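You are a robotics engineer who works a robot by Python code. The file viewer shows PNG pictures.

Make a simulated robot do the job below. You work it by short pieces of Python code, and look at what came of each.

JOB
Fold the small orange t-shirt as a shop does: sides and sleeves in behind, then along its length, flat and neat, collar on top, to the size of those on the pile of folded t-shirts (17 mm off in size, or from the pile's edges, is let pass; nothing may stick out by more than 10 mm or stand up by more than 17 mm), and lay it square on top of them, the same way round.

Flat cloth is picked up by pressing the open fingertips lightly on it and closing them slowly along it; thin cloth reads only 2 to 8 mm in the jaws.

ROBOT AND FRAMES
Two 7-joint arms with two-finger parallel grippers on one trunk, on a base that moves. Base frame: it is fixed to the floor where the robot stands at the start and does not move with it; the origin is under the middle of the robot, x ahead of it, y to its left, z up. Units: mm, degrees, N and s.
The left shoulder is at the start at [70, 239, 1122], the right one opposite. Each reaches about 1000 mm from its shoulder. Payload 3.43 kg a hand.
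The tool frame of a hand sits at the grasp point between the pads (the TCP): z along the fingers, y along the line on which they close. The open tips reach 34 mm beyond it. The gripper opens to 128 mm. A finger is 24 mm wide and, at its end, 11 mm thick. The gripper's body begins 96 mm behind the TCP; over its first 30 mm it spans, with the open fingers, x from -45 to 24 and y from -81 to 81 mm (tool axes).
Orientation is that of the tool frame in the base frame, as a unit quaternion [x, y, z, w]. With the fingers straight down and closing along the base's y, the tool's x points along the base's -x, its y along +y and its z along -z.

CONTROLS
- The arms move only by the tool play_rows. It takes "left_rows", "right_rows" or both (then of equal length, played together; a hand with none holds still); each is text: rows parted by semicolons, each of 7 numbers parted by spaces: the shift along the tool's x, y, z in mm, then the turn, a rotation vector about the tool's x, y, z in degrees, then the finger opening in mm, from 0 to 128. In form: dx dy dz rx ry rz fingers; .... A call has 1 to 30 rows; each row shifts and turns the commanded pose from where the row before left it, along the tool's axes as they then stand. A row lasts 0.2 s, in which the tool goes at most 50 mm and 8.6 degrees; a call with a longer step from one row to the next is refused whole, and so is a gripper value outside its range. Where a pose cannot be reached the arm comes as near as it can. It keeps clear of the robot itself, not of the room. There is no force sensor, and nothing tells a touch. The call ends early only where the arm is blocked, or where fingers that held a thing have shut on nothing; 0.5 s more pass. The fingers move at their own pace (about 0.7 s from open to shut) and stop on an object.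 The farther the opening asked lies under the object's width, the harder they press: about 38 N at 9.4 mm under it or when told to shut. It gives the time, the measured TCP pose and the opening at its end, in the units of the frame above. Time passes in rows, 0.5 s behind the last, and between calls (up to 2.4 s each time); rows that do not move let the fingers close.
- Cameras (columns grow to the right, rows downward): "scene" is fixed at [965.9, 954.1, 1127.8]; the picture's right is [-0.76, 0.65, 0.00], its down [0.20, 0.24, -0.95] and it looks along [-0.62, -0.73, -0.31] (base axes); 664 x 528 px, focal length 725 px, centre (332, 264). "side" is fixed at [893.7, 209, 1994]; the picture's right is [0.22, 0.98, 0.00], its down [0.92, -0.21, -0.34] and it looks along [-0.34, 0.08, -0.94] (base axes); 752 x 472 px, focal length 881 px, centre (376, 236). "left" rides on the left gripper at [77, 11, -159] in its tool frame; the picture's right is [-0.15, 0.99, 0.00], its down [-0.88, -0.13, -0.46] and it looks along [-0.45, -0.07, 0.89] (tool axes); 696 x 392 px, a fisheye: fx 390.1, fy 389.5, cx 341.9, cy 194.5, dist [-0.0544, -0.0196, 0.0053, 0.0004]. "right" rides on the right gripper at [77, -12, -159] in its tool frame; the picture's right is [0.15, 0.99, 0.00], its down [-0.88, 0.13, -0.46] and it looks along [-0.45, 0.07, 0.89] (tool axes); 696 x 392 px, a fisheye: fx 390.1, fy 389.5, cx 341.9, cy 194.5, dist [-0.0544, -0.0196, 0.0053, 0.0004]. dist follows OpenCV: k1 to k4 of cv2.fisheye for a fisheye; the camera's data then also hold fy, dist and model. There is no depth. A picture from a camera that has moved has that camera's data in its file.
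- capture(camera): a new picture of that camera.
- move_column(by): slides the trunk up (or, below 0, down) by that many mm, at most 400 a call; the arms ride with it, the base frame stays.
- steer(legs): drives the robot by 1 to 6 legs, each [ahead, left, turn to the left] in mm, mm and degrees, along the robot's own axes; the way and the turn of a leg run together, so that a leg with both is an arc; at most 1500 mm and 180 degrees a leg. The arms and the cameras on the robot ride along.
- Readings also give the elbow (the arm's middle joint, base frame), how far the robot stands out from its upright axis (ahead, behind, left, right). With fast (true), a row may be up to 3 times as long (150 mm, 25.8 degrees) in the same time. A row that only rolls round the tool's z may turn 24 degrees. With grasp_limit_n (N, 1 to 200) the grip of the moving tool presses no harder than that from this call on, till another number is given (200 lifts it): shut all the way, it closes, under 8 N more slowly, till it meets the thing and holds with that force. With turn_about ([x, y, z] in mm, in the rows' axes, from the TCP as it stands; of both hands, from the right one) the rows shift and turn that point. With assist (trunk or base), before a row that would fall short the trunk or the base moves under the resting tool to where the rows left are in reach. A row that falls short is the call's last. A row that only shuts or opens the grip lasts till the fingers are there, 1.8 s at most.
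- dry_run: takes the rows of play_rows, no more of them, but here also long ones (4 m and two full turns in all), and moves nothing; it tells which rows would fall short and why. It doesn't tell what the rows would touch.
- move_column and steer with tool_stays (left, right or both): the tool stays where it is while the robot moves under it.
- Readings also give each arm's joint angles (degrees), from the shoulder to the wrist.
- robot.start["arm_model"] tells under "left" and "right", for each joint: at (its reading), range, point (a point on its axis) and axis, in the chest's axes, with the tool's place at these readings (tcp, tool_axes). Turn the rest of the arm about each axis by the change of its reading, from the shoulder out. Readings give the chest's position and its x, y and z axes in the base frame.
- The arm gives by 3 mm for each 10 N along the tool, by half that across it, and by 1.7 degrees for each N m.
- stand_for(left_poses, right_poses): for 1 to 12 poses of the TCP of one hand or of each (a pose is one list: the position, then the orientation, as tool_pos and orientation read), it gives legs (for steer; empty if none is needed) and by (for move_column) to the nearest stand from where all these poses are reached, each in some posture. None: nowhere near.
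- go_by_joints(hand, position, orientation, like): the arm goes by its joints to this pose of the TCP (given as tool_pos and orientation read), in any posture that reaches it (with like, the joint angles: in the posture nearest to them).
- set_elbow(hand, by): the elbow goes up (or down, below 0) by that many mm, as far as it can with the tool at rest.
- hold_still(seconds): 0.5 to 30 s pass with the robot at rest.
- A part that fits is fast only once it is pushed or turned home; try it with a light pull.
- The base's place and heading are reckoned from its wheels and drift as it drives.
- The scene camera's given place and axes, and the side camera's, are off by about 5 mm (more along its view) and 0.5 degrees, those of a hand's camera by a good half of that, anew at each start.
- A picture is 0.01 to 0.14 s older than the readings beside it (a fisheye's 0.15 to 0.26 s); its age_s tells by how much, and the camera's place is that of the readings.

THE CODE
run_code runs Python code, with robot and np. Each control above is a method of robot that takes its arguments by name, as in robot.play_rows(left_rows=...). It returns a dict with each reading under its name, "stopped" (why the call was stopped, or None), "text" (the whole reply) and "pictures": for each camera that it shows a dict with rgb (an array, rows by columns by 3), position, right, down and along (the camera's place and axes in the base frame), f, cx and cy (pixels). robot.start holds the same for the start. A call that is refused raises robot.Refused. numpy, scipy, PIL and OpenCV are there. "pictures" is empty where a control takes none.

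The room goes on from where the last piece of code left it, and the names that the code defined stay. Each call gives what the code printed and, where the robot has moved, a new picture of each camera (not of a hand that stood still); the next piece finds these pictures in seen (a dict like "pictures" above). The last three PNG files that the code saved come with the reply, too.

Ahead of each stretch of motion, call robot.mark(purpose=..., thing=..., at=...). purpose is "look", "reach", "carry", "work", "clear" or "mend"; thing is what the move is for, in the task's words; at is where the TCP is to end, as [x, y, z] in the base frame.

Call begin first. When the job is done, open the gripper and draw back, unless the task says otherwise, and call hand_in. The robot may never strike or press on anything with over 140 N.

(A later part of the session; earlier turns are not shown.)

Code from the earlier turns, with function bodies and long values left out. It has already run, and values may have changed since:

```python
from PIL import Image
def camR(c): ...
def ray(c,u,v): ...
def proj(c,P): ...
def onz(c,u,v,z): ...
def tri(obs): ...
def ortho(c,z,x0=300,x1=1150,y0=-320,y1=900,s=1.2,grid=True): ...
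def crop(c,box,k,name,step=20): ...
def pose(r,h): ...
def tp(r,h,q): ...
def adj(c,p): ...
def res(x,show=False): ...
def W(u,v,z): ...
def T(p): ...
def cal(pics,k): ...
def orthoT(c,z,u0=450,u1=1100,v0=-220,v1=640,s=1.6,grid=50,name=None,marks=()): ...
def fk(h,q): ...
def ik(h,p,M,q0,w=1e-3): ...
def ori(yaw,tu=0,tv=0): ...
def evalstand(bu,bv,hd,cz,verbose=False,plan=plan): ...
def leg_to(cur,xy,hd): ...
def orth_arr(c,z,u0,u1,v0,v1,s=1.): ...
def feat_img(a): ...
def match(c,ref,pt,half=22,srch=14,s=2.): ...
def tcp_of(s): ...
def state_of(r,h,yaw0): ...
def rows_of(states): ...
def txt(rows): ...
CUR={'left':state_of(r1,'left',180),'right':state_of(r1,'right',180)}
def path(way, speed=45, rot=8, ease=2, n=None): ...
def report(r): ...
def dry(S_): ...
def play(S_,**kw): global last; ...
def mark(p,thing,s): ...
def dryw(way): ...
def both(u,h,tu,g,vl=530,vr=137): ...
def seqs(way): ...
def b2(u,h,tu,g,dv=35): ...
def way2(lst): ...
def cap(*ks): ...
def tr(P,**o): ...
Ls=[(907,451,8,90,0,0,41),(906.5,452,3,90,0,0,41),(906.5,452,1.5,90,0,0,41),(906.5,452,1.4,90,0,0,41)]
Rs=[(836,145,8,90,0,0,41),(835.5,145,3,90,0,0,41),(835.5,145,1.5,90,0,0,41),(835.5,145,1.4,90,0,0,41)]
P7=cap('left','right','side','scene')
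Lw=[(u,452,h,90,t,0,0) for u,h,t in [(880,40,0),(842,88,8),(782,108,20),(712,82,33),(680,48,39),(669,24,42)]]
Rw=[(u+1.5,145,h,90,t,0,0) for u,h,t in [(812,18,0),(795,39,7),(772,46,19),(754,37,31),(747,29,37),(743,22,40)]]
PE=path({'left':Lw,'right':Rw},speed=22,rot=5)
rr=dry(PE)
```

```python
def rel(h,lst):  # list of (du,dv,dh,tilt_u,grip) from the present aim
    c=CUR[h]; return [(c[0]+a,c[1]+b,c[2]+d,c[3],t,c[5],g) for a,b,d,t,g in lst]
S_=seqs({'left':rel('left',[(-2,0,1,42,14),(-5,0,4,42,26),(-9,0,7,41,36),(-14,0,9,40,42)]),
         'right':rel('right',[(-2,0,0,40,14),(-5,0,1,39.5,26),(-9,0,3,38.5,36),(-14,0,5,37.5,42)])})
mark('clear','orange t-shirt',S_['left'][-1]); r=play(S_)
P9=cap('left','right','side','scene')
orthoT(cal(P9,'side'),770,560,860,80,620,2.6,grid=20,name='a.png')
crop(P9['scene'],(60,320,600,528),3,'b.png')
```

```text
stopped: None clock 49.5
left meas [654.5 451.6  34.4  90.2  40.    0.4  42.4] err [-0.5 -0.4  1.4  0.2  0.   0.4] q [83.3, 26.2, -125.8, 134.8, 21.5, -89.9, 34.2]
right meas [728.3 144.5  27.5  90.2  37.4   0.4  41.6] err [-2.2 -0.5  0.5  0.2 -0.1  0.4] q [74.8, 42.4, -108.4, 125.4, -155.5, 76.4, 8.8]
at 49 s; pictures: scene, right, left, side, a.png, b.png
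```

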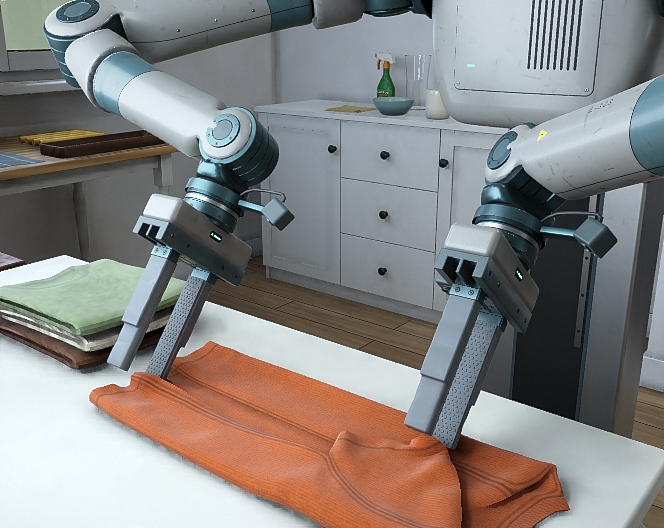

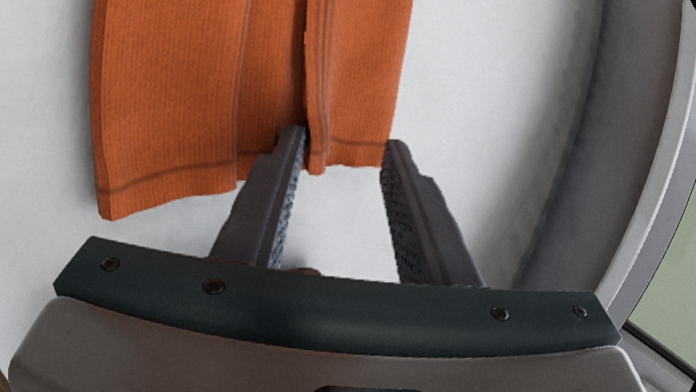

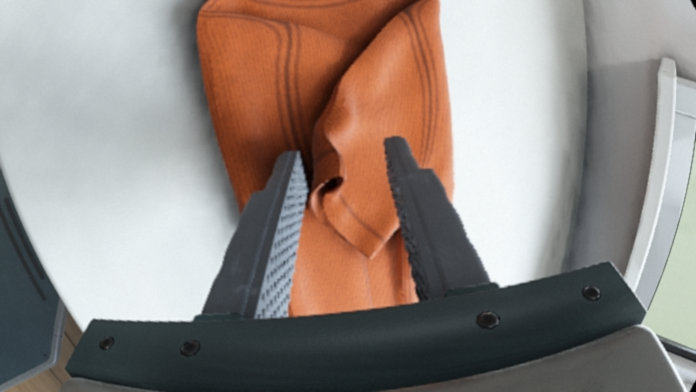

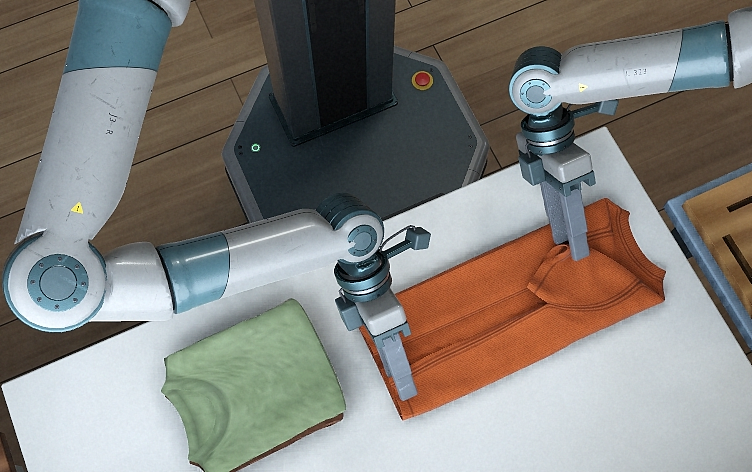

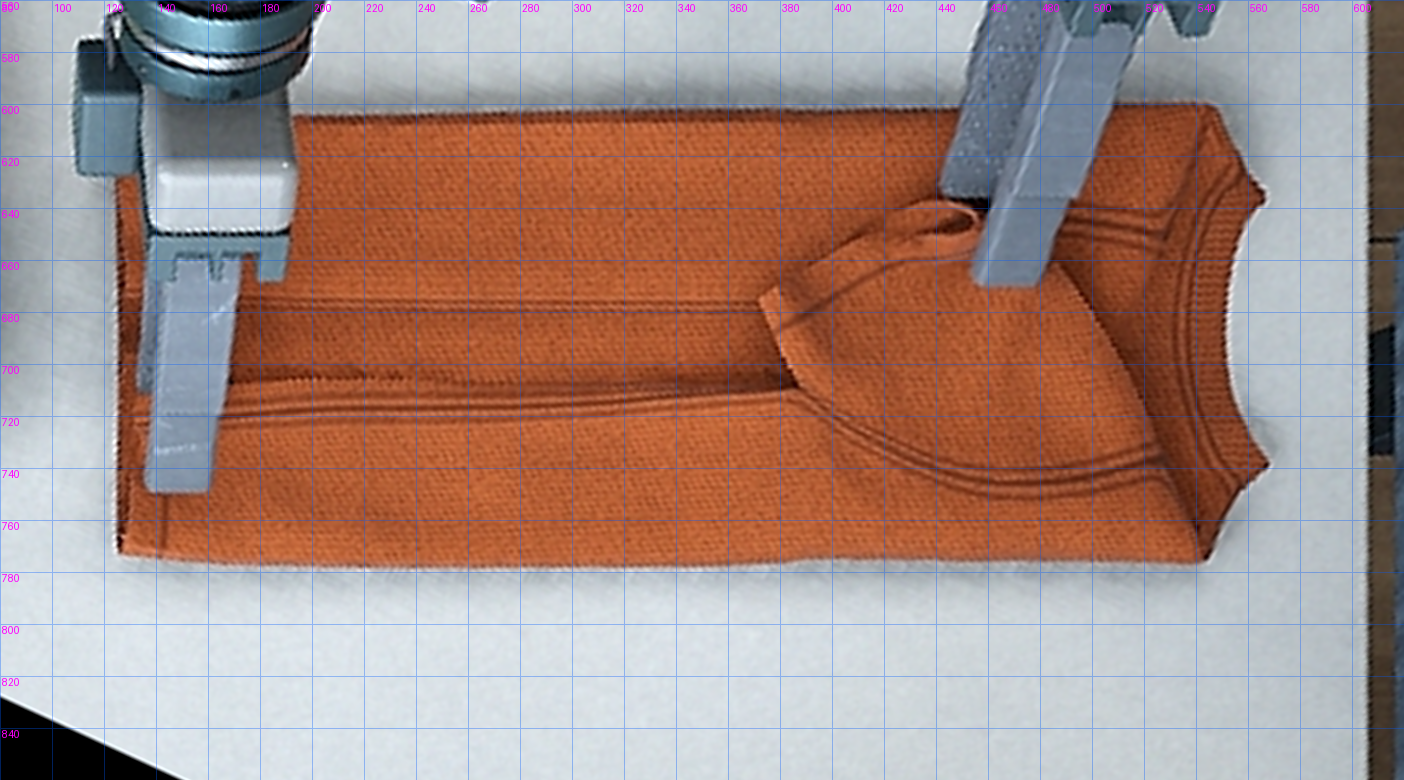

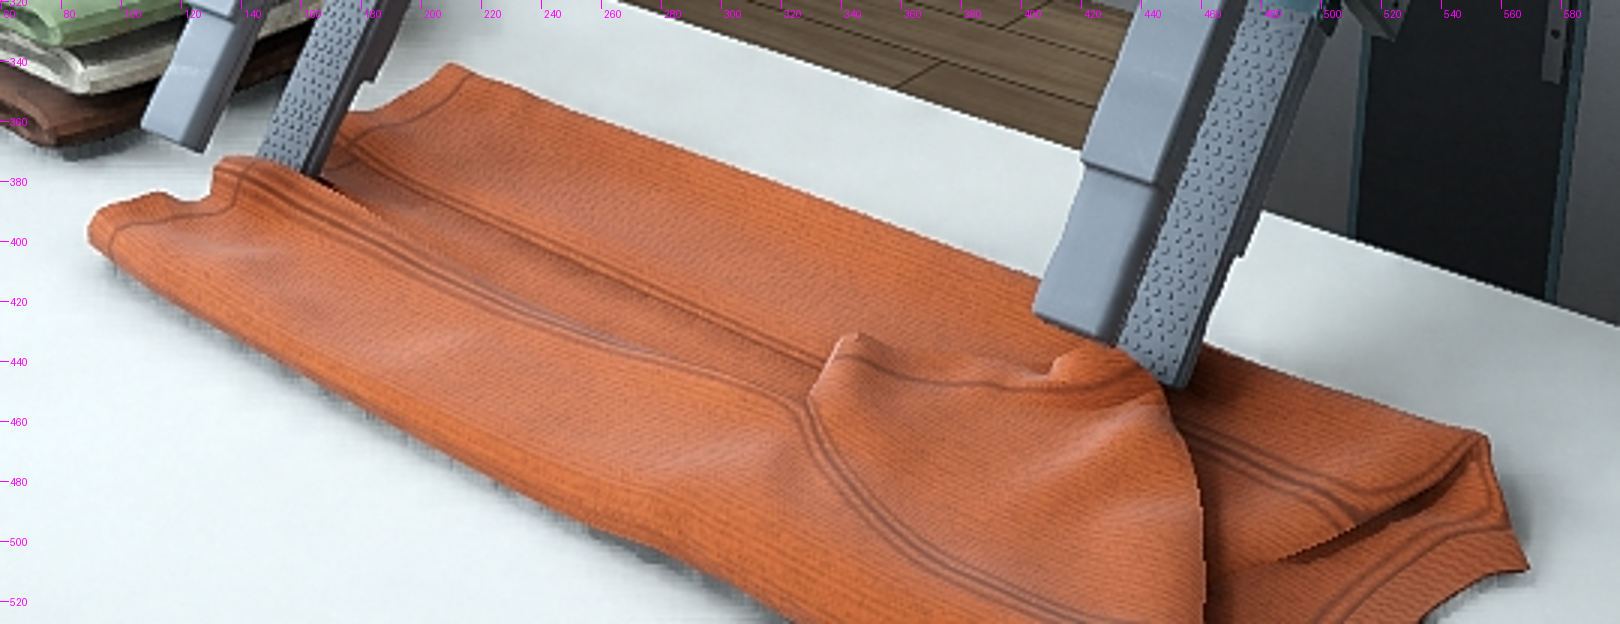

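```python
PF=path({'left':[(640,450,48,90,36,0,44),(626,440,70,92,26,0,45),(624,415,95,100,14,0,46)],
         'right':[(714,145,39,90,33,0,44),(704,146,62,90,24,0,45),(704,150,90,92,12,0,46)]},speed=20,rot=6)
print(len(PF['left'])); rr=dry(PF)
if 'every row' in rr['text']:
    mark('clear','orange t-shirt',PF['left'][-1]); r=play(PF)
    P10=cap('left','right','side','scene')
    orthoT(cal(P10,'side'),770,560,860,80,620,2.6,grid=20,name='a.png')
    crop(P10['scene'],(60,320,600,528),3,'b.png')
```

```text
9
every row is in reach
stopped: None clock 51.5
left meas [623.2 413.9  96.2  99.8  14.    0.2  45.6] err [-0.8 -1.1  1.2 -0.2 -0.   0.2] q [93.9, 26.2, -111.0, 129.3, 66.2, -77.0, 27.3]
right meas [701.6 149.3  90.2  91.7  12.    0.3  44.8] err [-2.4 -0.7  0.2 -0.3  0.   0.3] q [88.3, 41.1, -103.3, 118.7, -110.5, 75.6, -10.3]
at 52 s; pictures: scene, right, left, side, a.png, b.png
```

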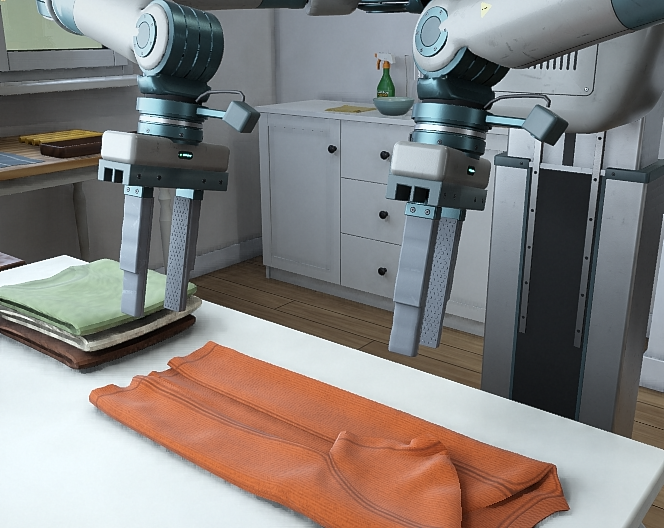

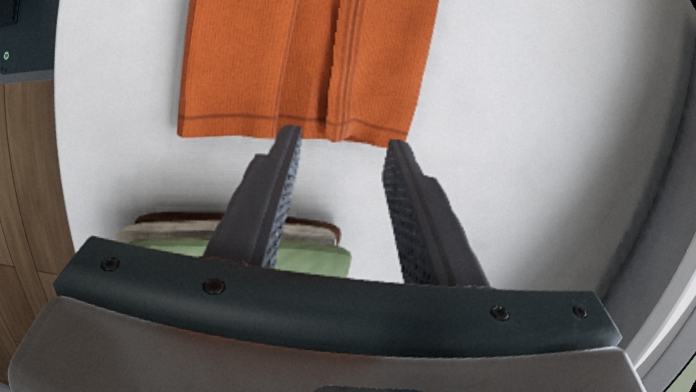

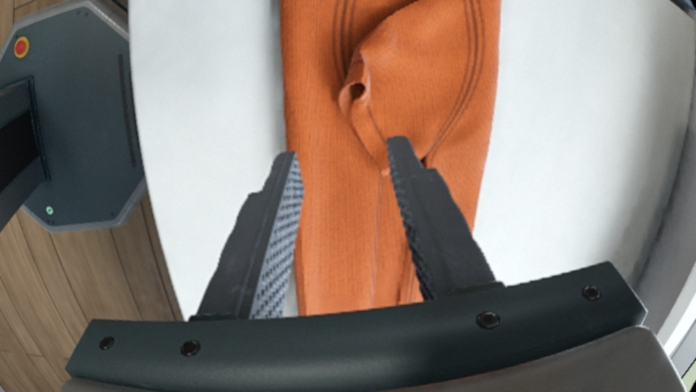

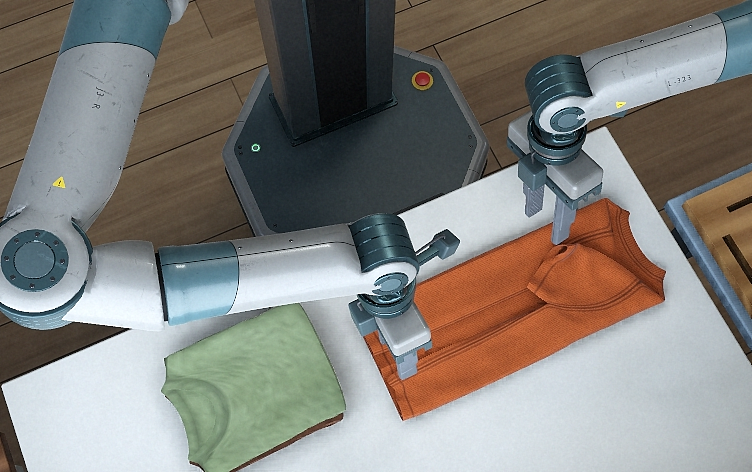

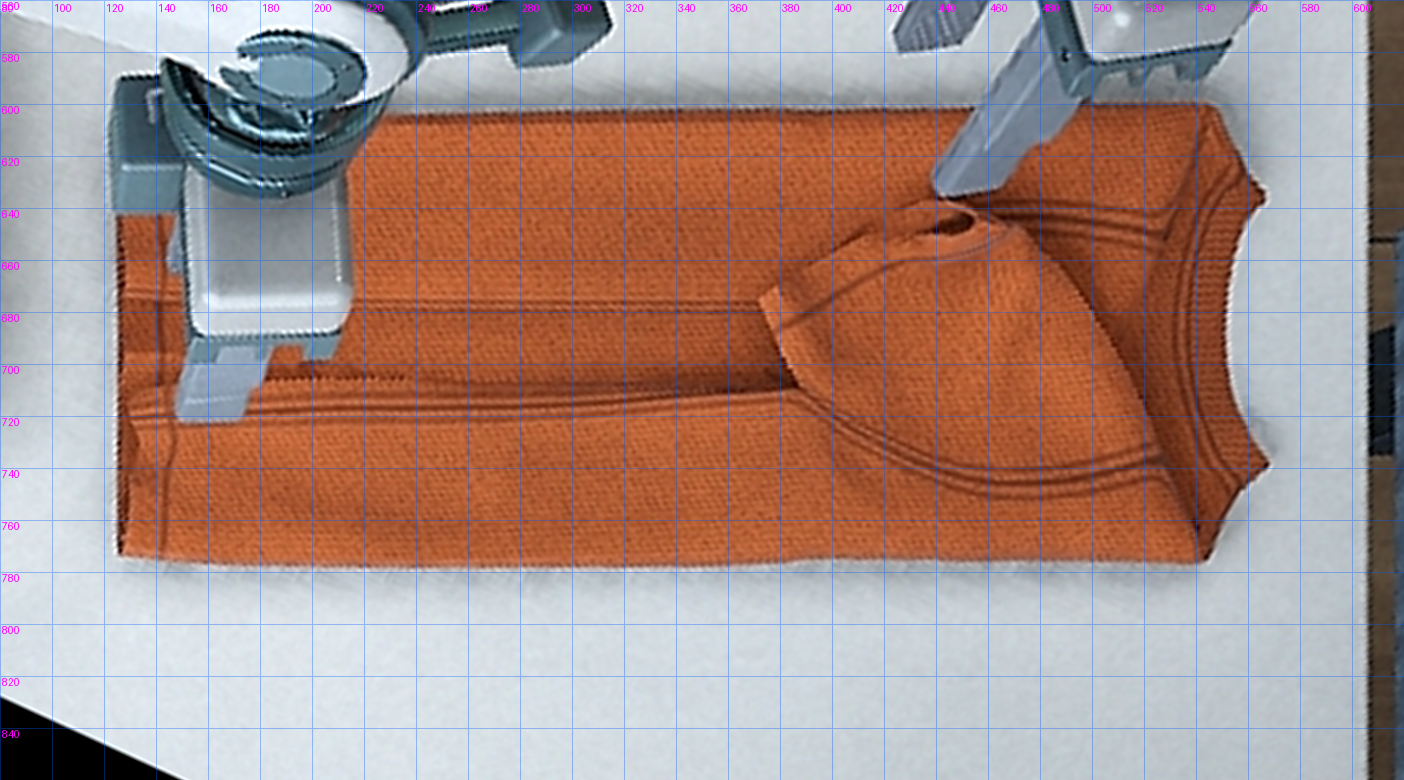

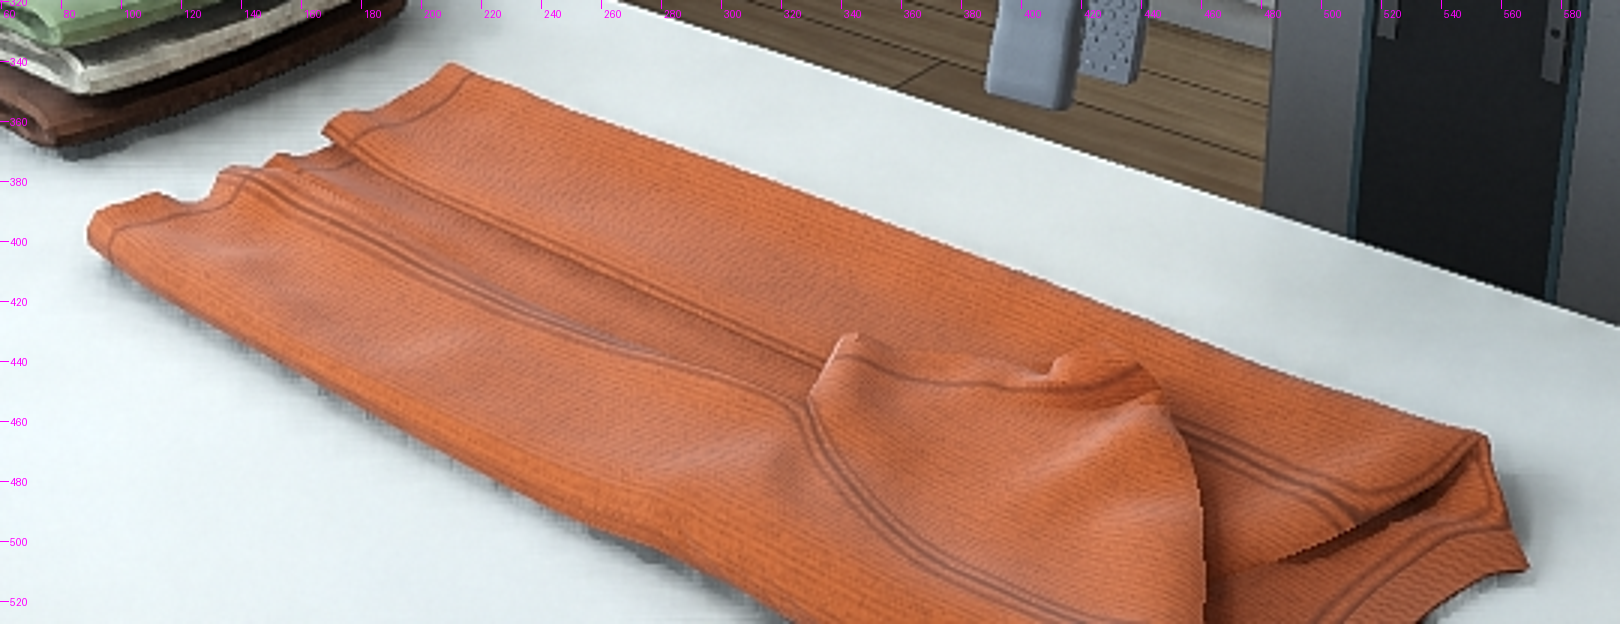

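```python
crop(P10['left'],(280,0,520,200),6,'a.png',10); crop(P10['scene'],(310,400,500,528),7,'b.png',10); crop(P10['side'],(510,220,650,330),8,'c.png',10)
```

```text
at 52 s; pictures: a.png, b.png, c.png
```

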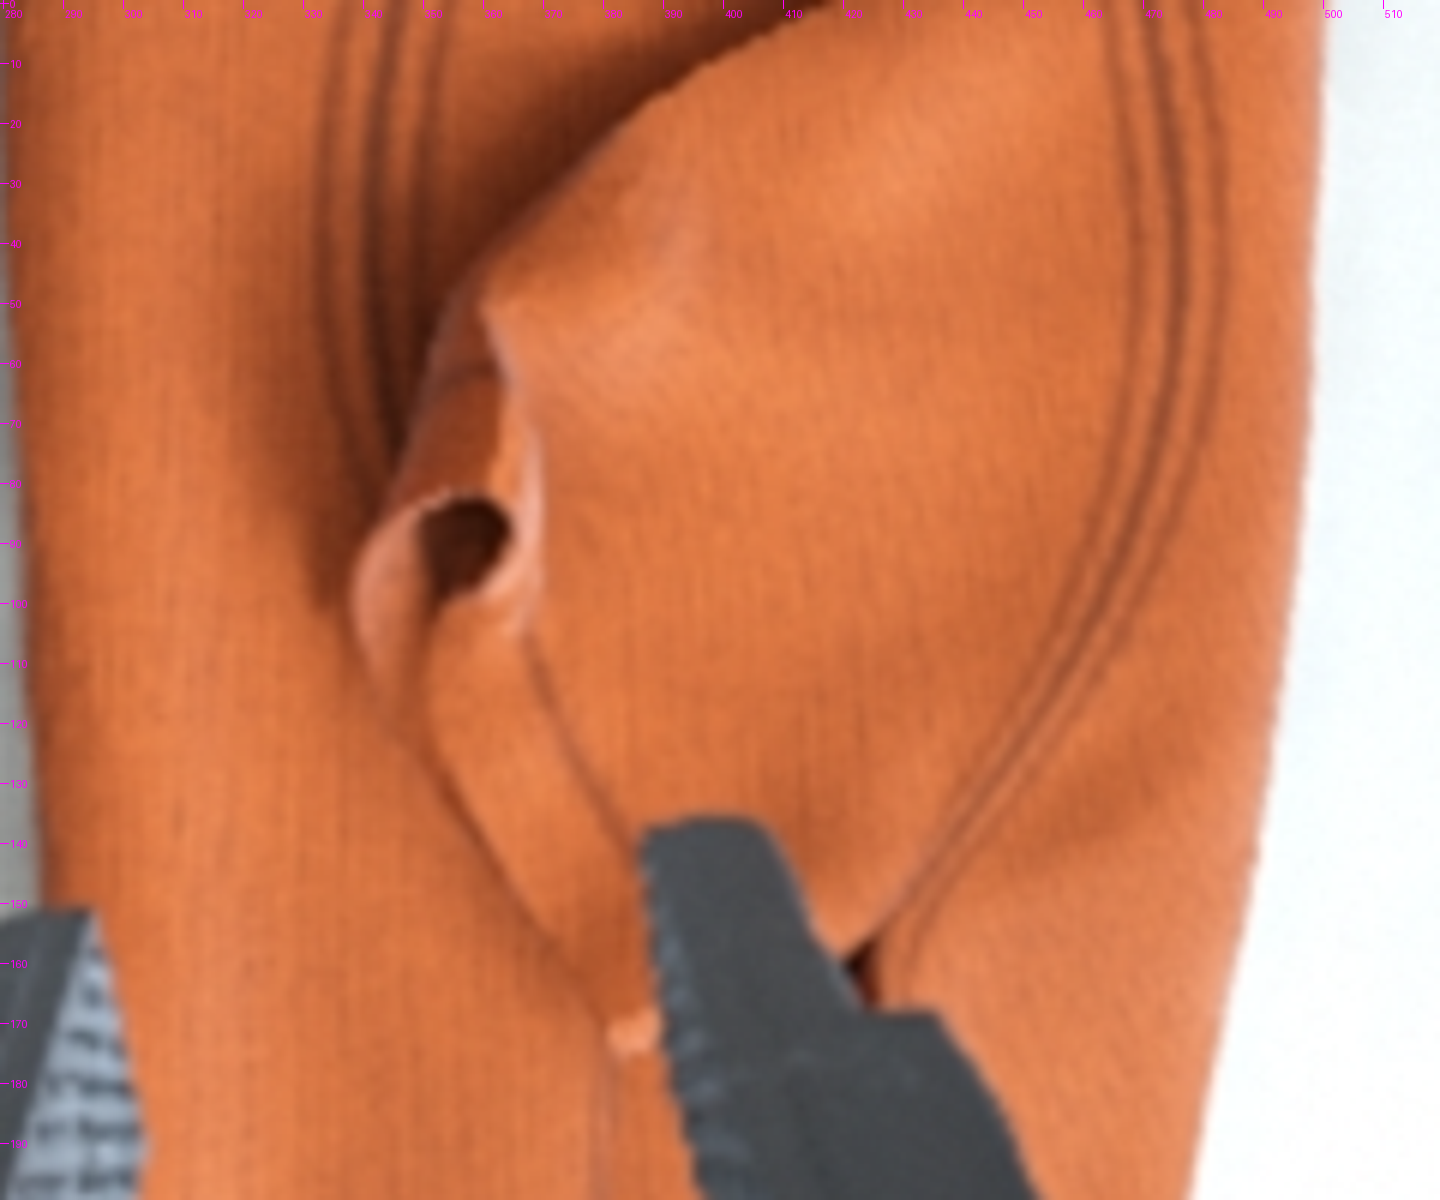

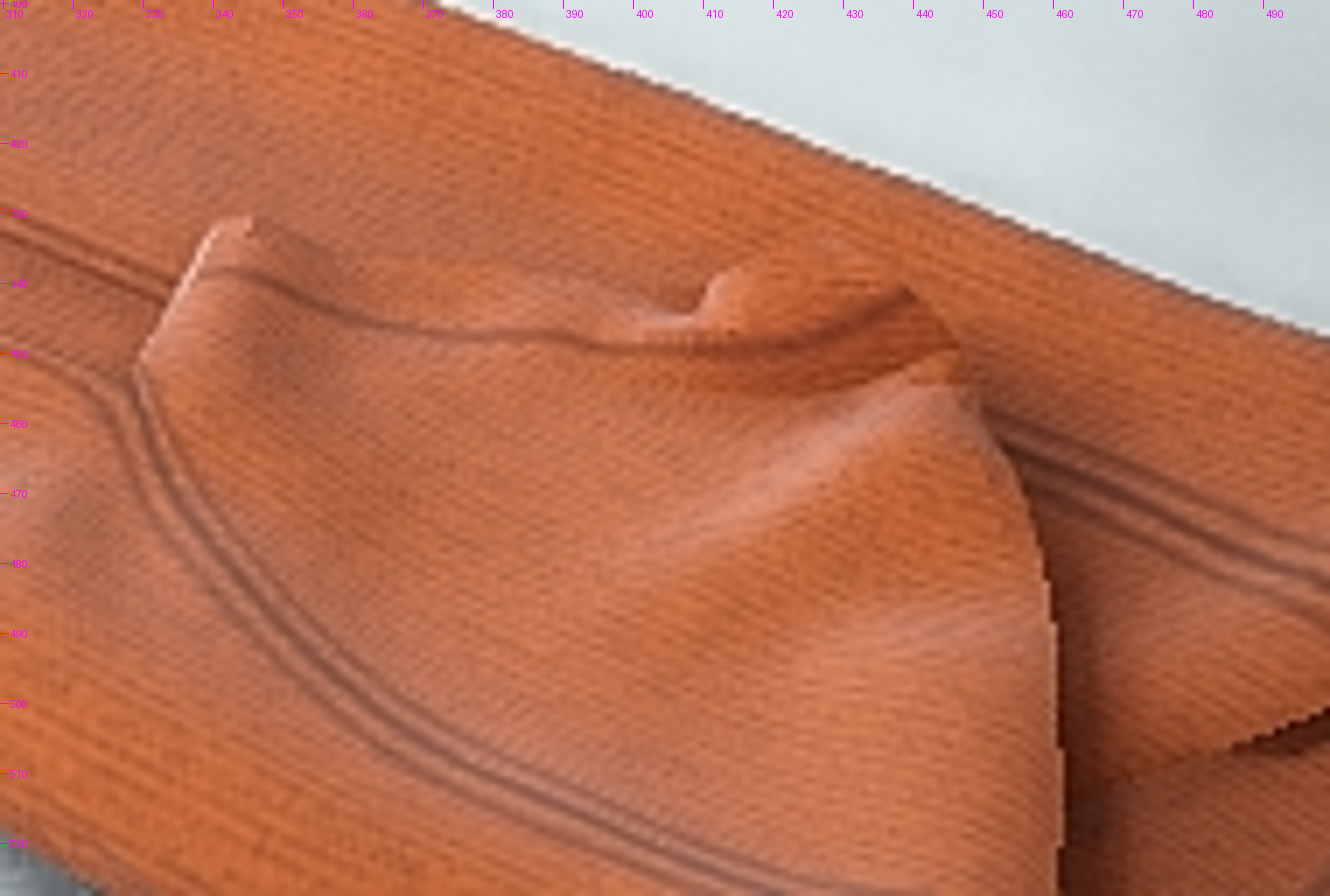

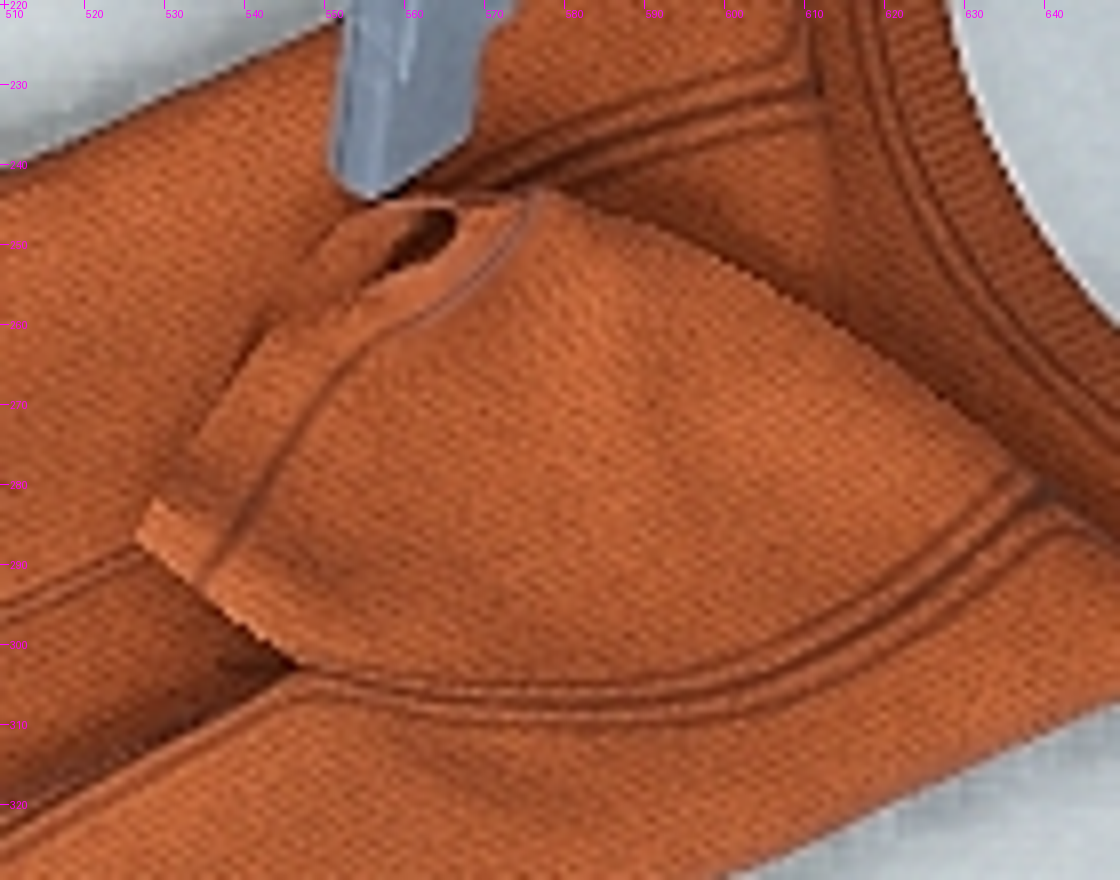

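```python
print('tip rim',tr(P10,left=(357,82),side=(566.5,247),scene=(428,435)))
print('stitch at top edge',tr(P10,left=(361,61),side=(576,244),scene=(439.5,441)))
print('sleeve low',tr(P10,left=(383,175),side=(527,286),scene=(340,432)))
print('armpit',tr(P10,left=(423,163),side=(546.5,303),scene=(329,453)))
print('far hem fold',tr(P10,right=(406,146),side=(405,420),scene=(89,398)))
print('near hem fold',tr(P10,right=(182,137),scene=(210,340.5)))
```

```text
tip rim (array([648.7, 446.8,  31.3]), [1.4, 1.2, 0.8])
stitch at top edge (array([651.1, 460.9,  31.9]), [1.1, 1.2, 0.3])
sleeve low (array([675.3, 370.8,  18.7]), [0.8, 0.4, 0.6])
armpit (array([708.5, 382.5,  19.8]), [4.1, 2.2, 2.7])
far hem fold (array([774.2, 128.9,  13.1]), [0.9, 0.6, 0.6])
near hem fold (array([604.2, 123. ,  15.5]), [0.8, 0.8])
at 52 s; pictures: none, as the robot has not moved
```

```python
def sbs(v,h,tv,g,far,t=3,un=628,uf_=752):
    n=(un,v,h,180,t,tv,g); f=(uf_,v,h,0,-t,tv,g)
    return (f,n) if far=='left' else (n,f)
for far in ('right','left'):
  for t in (0,4):
    pre=((628,330,90,150,0,0,45),(752,157,80,20,0,0,45)) if far=='right' else ((752,330,90,30,0,0,45),(628,157,80,160,0,0,45))
    seq=[pre,sbs(157,70,0,45,far,t),sbs(157,5,0,45,far,t),sbs(230,130,0,0,far,t),sbs(340,165,-5,0,far,t),sbs(450,110,-15,0,far,t),sbs(495,35,-20,0,far,t),sbs(512,12,0,50,far,t),sbs(400,200,0,0,far,t),sbs(250,260,0,0,far,t)]
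    print(far,t); dryw(way2(seq))
```

```text
right 0
right hand would fall short: row 7 (row 7: joint 2 at its end (1 is at the shoulder); short by 17.0 mm and 1.0 degrees; another posture of the arm reaches the last pose; with assist the robot looks for a place from which the rows are in reach)
right 4
right hand would fall short: row 7, 8 (row 7: joint 2 at its end (1 is at the shoulder); short by 30.0 mm and 2.0 degrees; another posture of the arm reaches the last pose; with assist the robot looks for a place from which the rows are in reach)
left 0
every row is in reach
left 4
every row is in reach
at 52 s; pictures: scene, side
```

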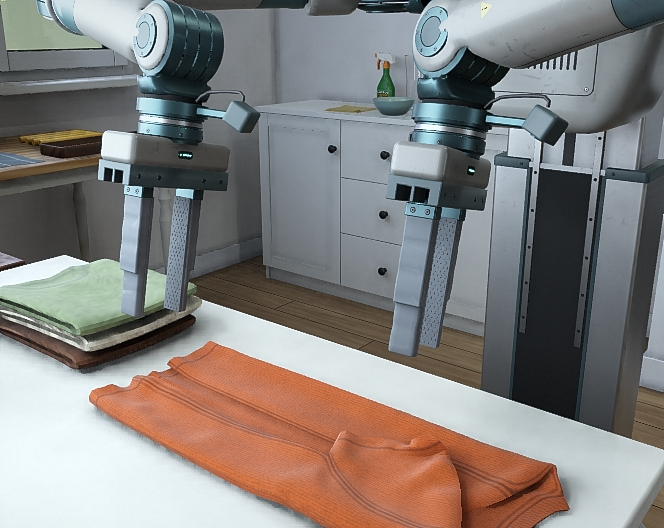

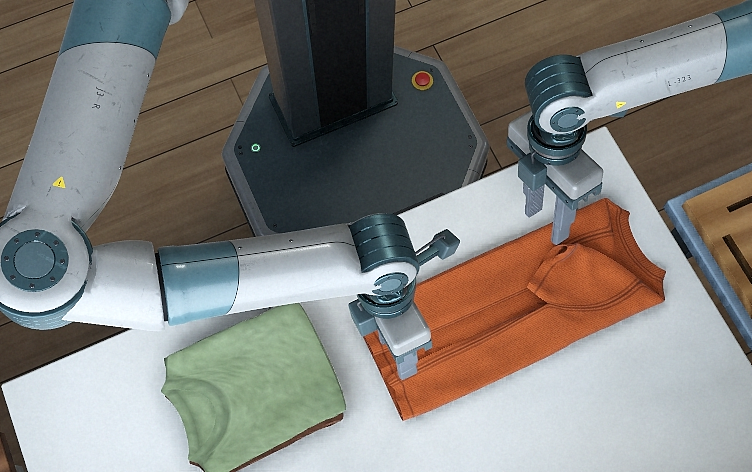

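```python
a=path({'left':[(664,448,58,92,3,0,8),(671,453,27,90,0,0,0)]},speed=25,ease=1.5)['left']
b=np.array([(u,453,h,90,0,0,0) for u,h in [(664,25),(656,23),(649,20),(643,16),(639,12),(638,9.5),(638,9.4)]],float)
Lp=np.vstack([a,b]); n=len(Lp)-1
Rp=path({'right':[(640,156,75,170,5,0,46),(630,158,55,180,3,0,46)]},n=n,ease=1.5)['right']
print(n,len(Rp)-1)
if len(Rp)>len(Lp):
    a=path({'left':[(664,448,58,92,3,0,8),(671,453,27,90,0,0,0)]},n=len(Rp)-1-len(b),ease=1.5)['left']; Lp=np.vstack([a,b])
S_={'left':Lp,'right':Rp}; rr=dry(S_)
if 'every row' in rr['text']:
    mark('work','orange t-shirt: press the curled sleeve end flat',Lp[-1]); r=play(S_)
    P11=cap('left','right','side','scene')
    crop(P11['left'],(200,0,520,300),4,'a.png'); crop(P11['scene'],(300,380,600,528),5,'b.png')
```

```text
13 13
every row is in reach
stopped: None clock 54.8
left meas [637.4 452.   11.1  90.3   0.    0.2   0. ] err [-0.6 -1.   1.7  0.3  0.   0.2] q [87.6, 30.0, -114.7, 114.0, 76.6, -67.5, -2.5]
right meas [627.6 157.6  55.2 179.9   3.    0.1  44.8] err [-2.4 -0.4  0.2 -0.1  0.   0.1] q [92.0, 38.7, -114.1, 122.8, -104.9, 69.7, -92.9]
at 55 s; pictures: scene, right, left, side, a.png, b.png
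```

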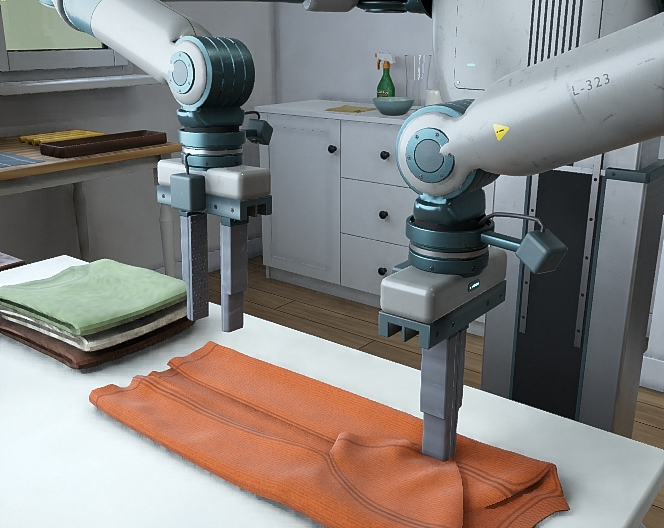

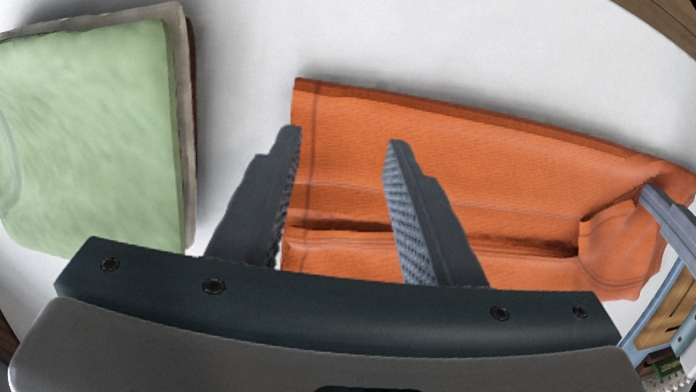

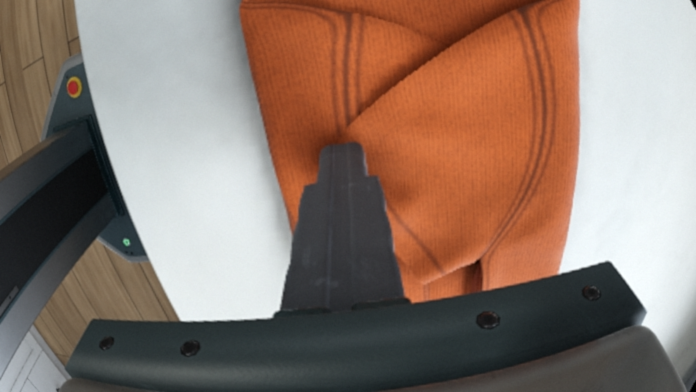

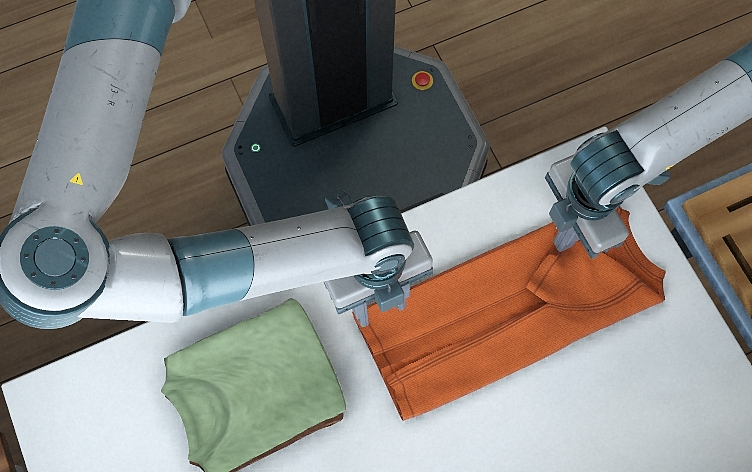

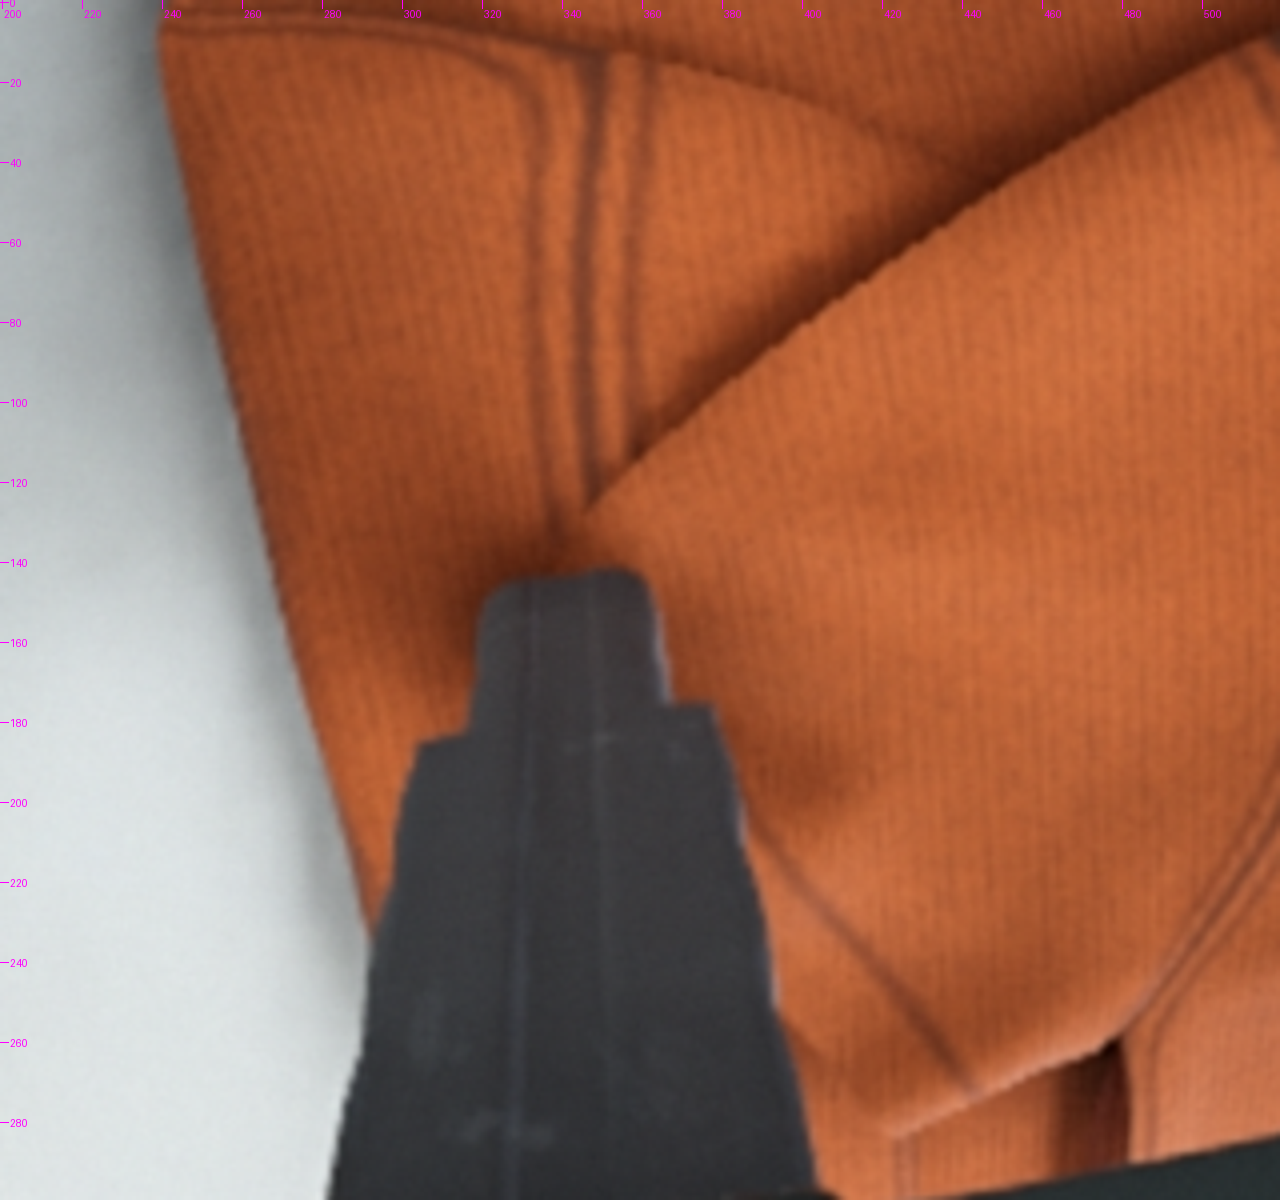

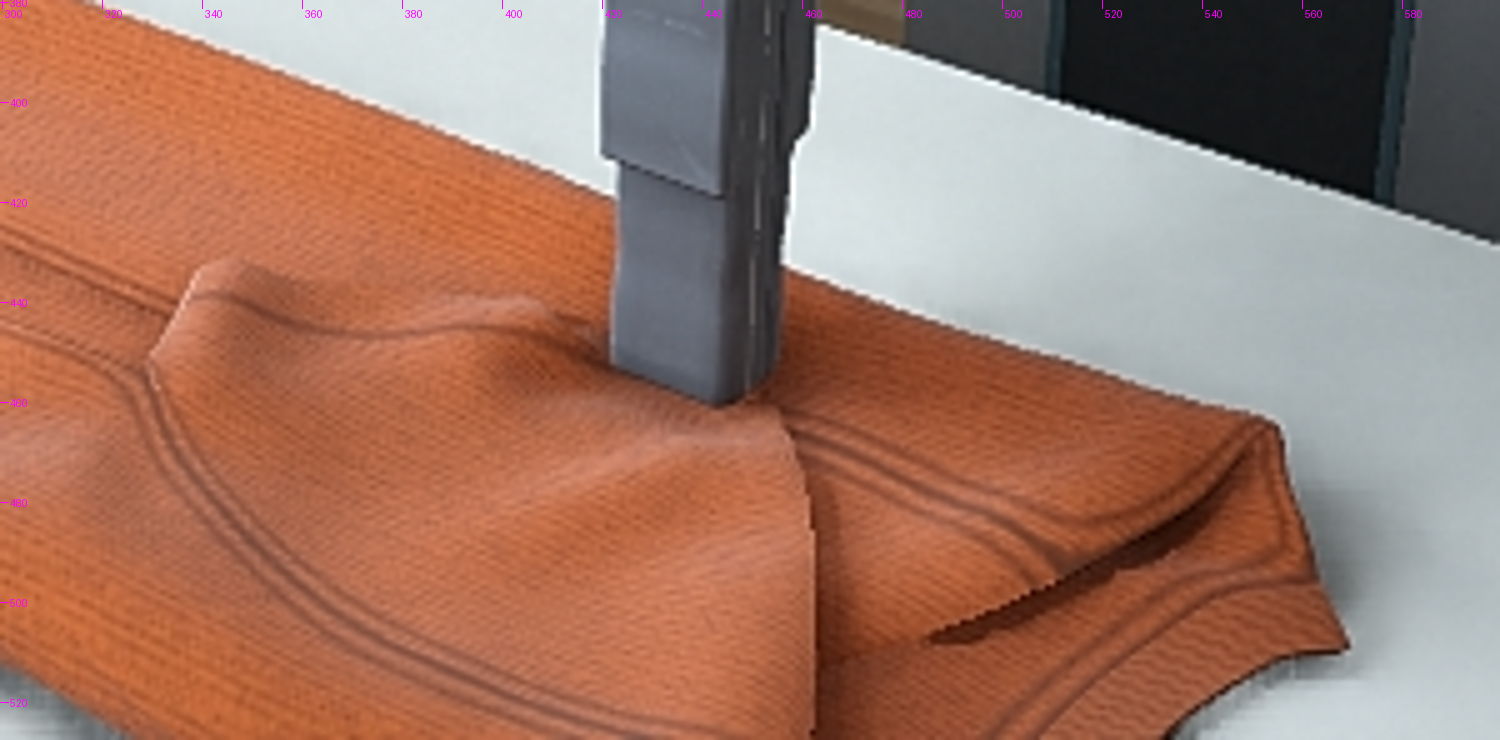

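```python
def segd(a,b,c,d):
    s=np.linspace(0,1,15)[:,None]; A=a+(b-a)*s; B=c+(d-c)*s; return np.linalg.norm(A[:,None]-B[None],axis=2).min()
def clearance(S_,r=None,verbose=False):
    r=r or last; c=np.array(r['chest position']); Rc=np.array(r['chest axes']).T
    q={h:np.array(r[h+'_joint angles']) for h in CUR}; out=[]
    for i in range(len(S_['left'])):
        caps={}
        for h in CUR:
            p,M=tcp_of(S_[h][i]); q[h],e,pts=ik(h,Rc.T@(p-c),Rc.T@M,q[h]); pts=pts@Rc.T+c
            t=lambda *x:p+M@np.array(x,float)
            caps[h]=[(pts[1],pts[3],65),(pts[3],pts[5],55),(pts[5],pts[5],68),(pts[5],t(0,0,-150),50),(t(0,-55,-120),t(0,55,-120),32),(t(-25,0,-110),t(-25,0,-135),25),(t(77,0,-165),t(77,0,-165),28)]
        out.append(min(segd(a,b,c_,d)-r1_-r2_ for a,b,r1_,in caps['left'] for c_,d,r2_ in caps['right']))
        if verbose: print(i,round(out[-1]),q['left'].round(),q['right'].round())
    return np.round(out)
PG=path({'left':[(645,448,45,85,0,0,20),(745,320,75,35,-2,0,42),(752,180,55,3,-3,0,42),(752,161.5,30,0,-3,0,42)],
         'right':[(630,158,55,180,3,0,46),(630,158,53,180,3,0,44),(630,159,45,180,3,0,42),(630.5,159.5,30,180,3,0,42)]})
print(len(PG['left']),clearance(PG)); rr=dry(PG)
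```

```text
16 [151. 153. 153. 145. 135. 124. 113. 102.  90.  75.  57.  39.  25.  17.  14.  11.]
every row is in reach
at 55 s; pictures: scene, side
```

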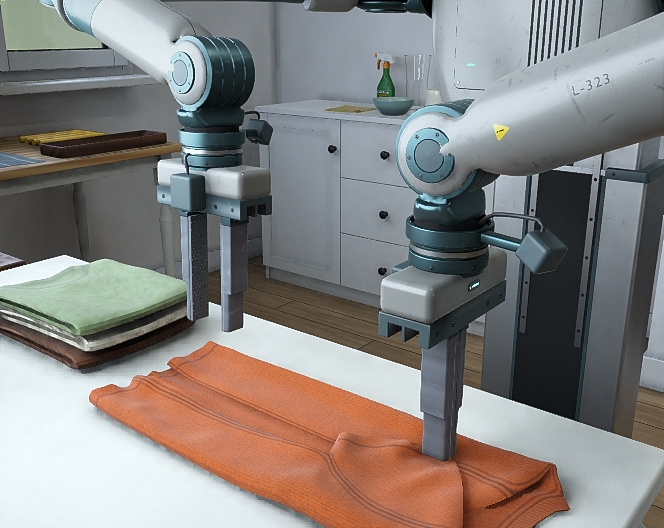

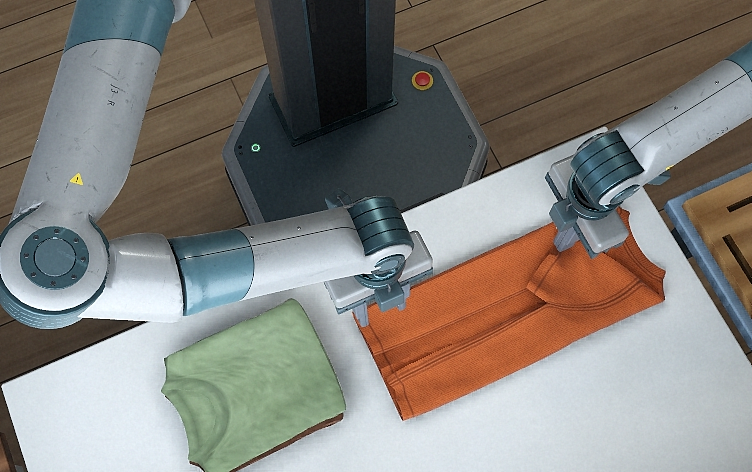

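```python
PG=path({'left':[(645,448,45,85,0,0,20),(745,320,75,35,-2,0,42),(754,180,55,3,-2,0,42),(754,161.5,30,0,-2,0,42)],
         'right':[(630,158,55,180,3,0,46),(630,158,53,180,3,0,44),(629,159,45,180,2,0,42),(628.5,159.5,30,180,2,0,42)]})
mark('reach','orange t-shirt: hem corners',(754,161.5,6,0,-2,0,42)); r=play(PG)
P12=cap('left','right','side','scene')
orthoT(cal(P12,'side'),770,560,860,80,620,2.6,grid=20,name='a.png')
crop(P12['scene'],(60,320,600,528),3,'b.png')
ia=orthoT(cal(P12,'right'),768,580,720,90,260,4,grid=20,marks=[(614,138),(638,138),(614,180),(638,180)]); ib=orthoT(cal(P12,'left'),768,660,800,90,260,4,grid=20,marks=[(741,140),(765,140),(741,182),(765,182)])
im=Image.new('RGB',(ia.width*2,ia.height)); im.paste(ia,(0,0)); im.paste(ib,(ia.width,0)); im.save('c.png')
```

```text
stopped: None clock 58.3
left meas [754.1 160.2  30.6   0.    0.    0.   41.2] err [ 0.1 -1.3  0.6  0.   2.   0. ] q [83.4, -11.8, -105.8, 56.2, 94.5, -75.1, -111.7]
right meas [626.4 158.5  29.8 179.8   1.7   0.2  41.6] err [-2.1 -1.  -0.2 -0.2 -0.3  0.2] q [89.4, 37.7, -114.8, 120.6, -106.2, 68.6, -93.3]
at 58 s; pictures: scene, right, left, side, a.png, b.png, c.png
```

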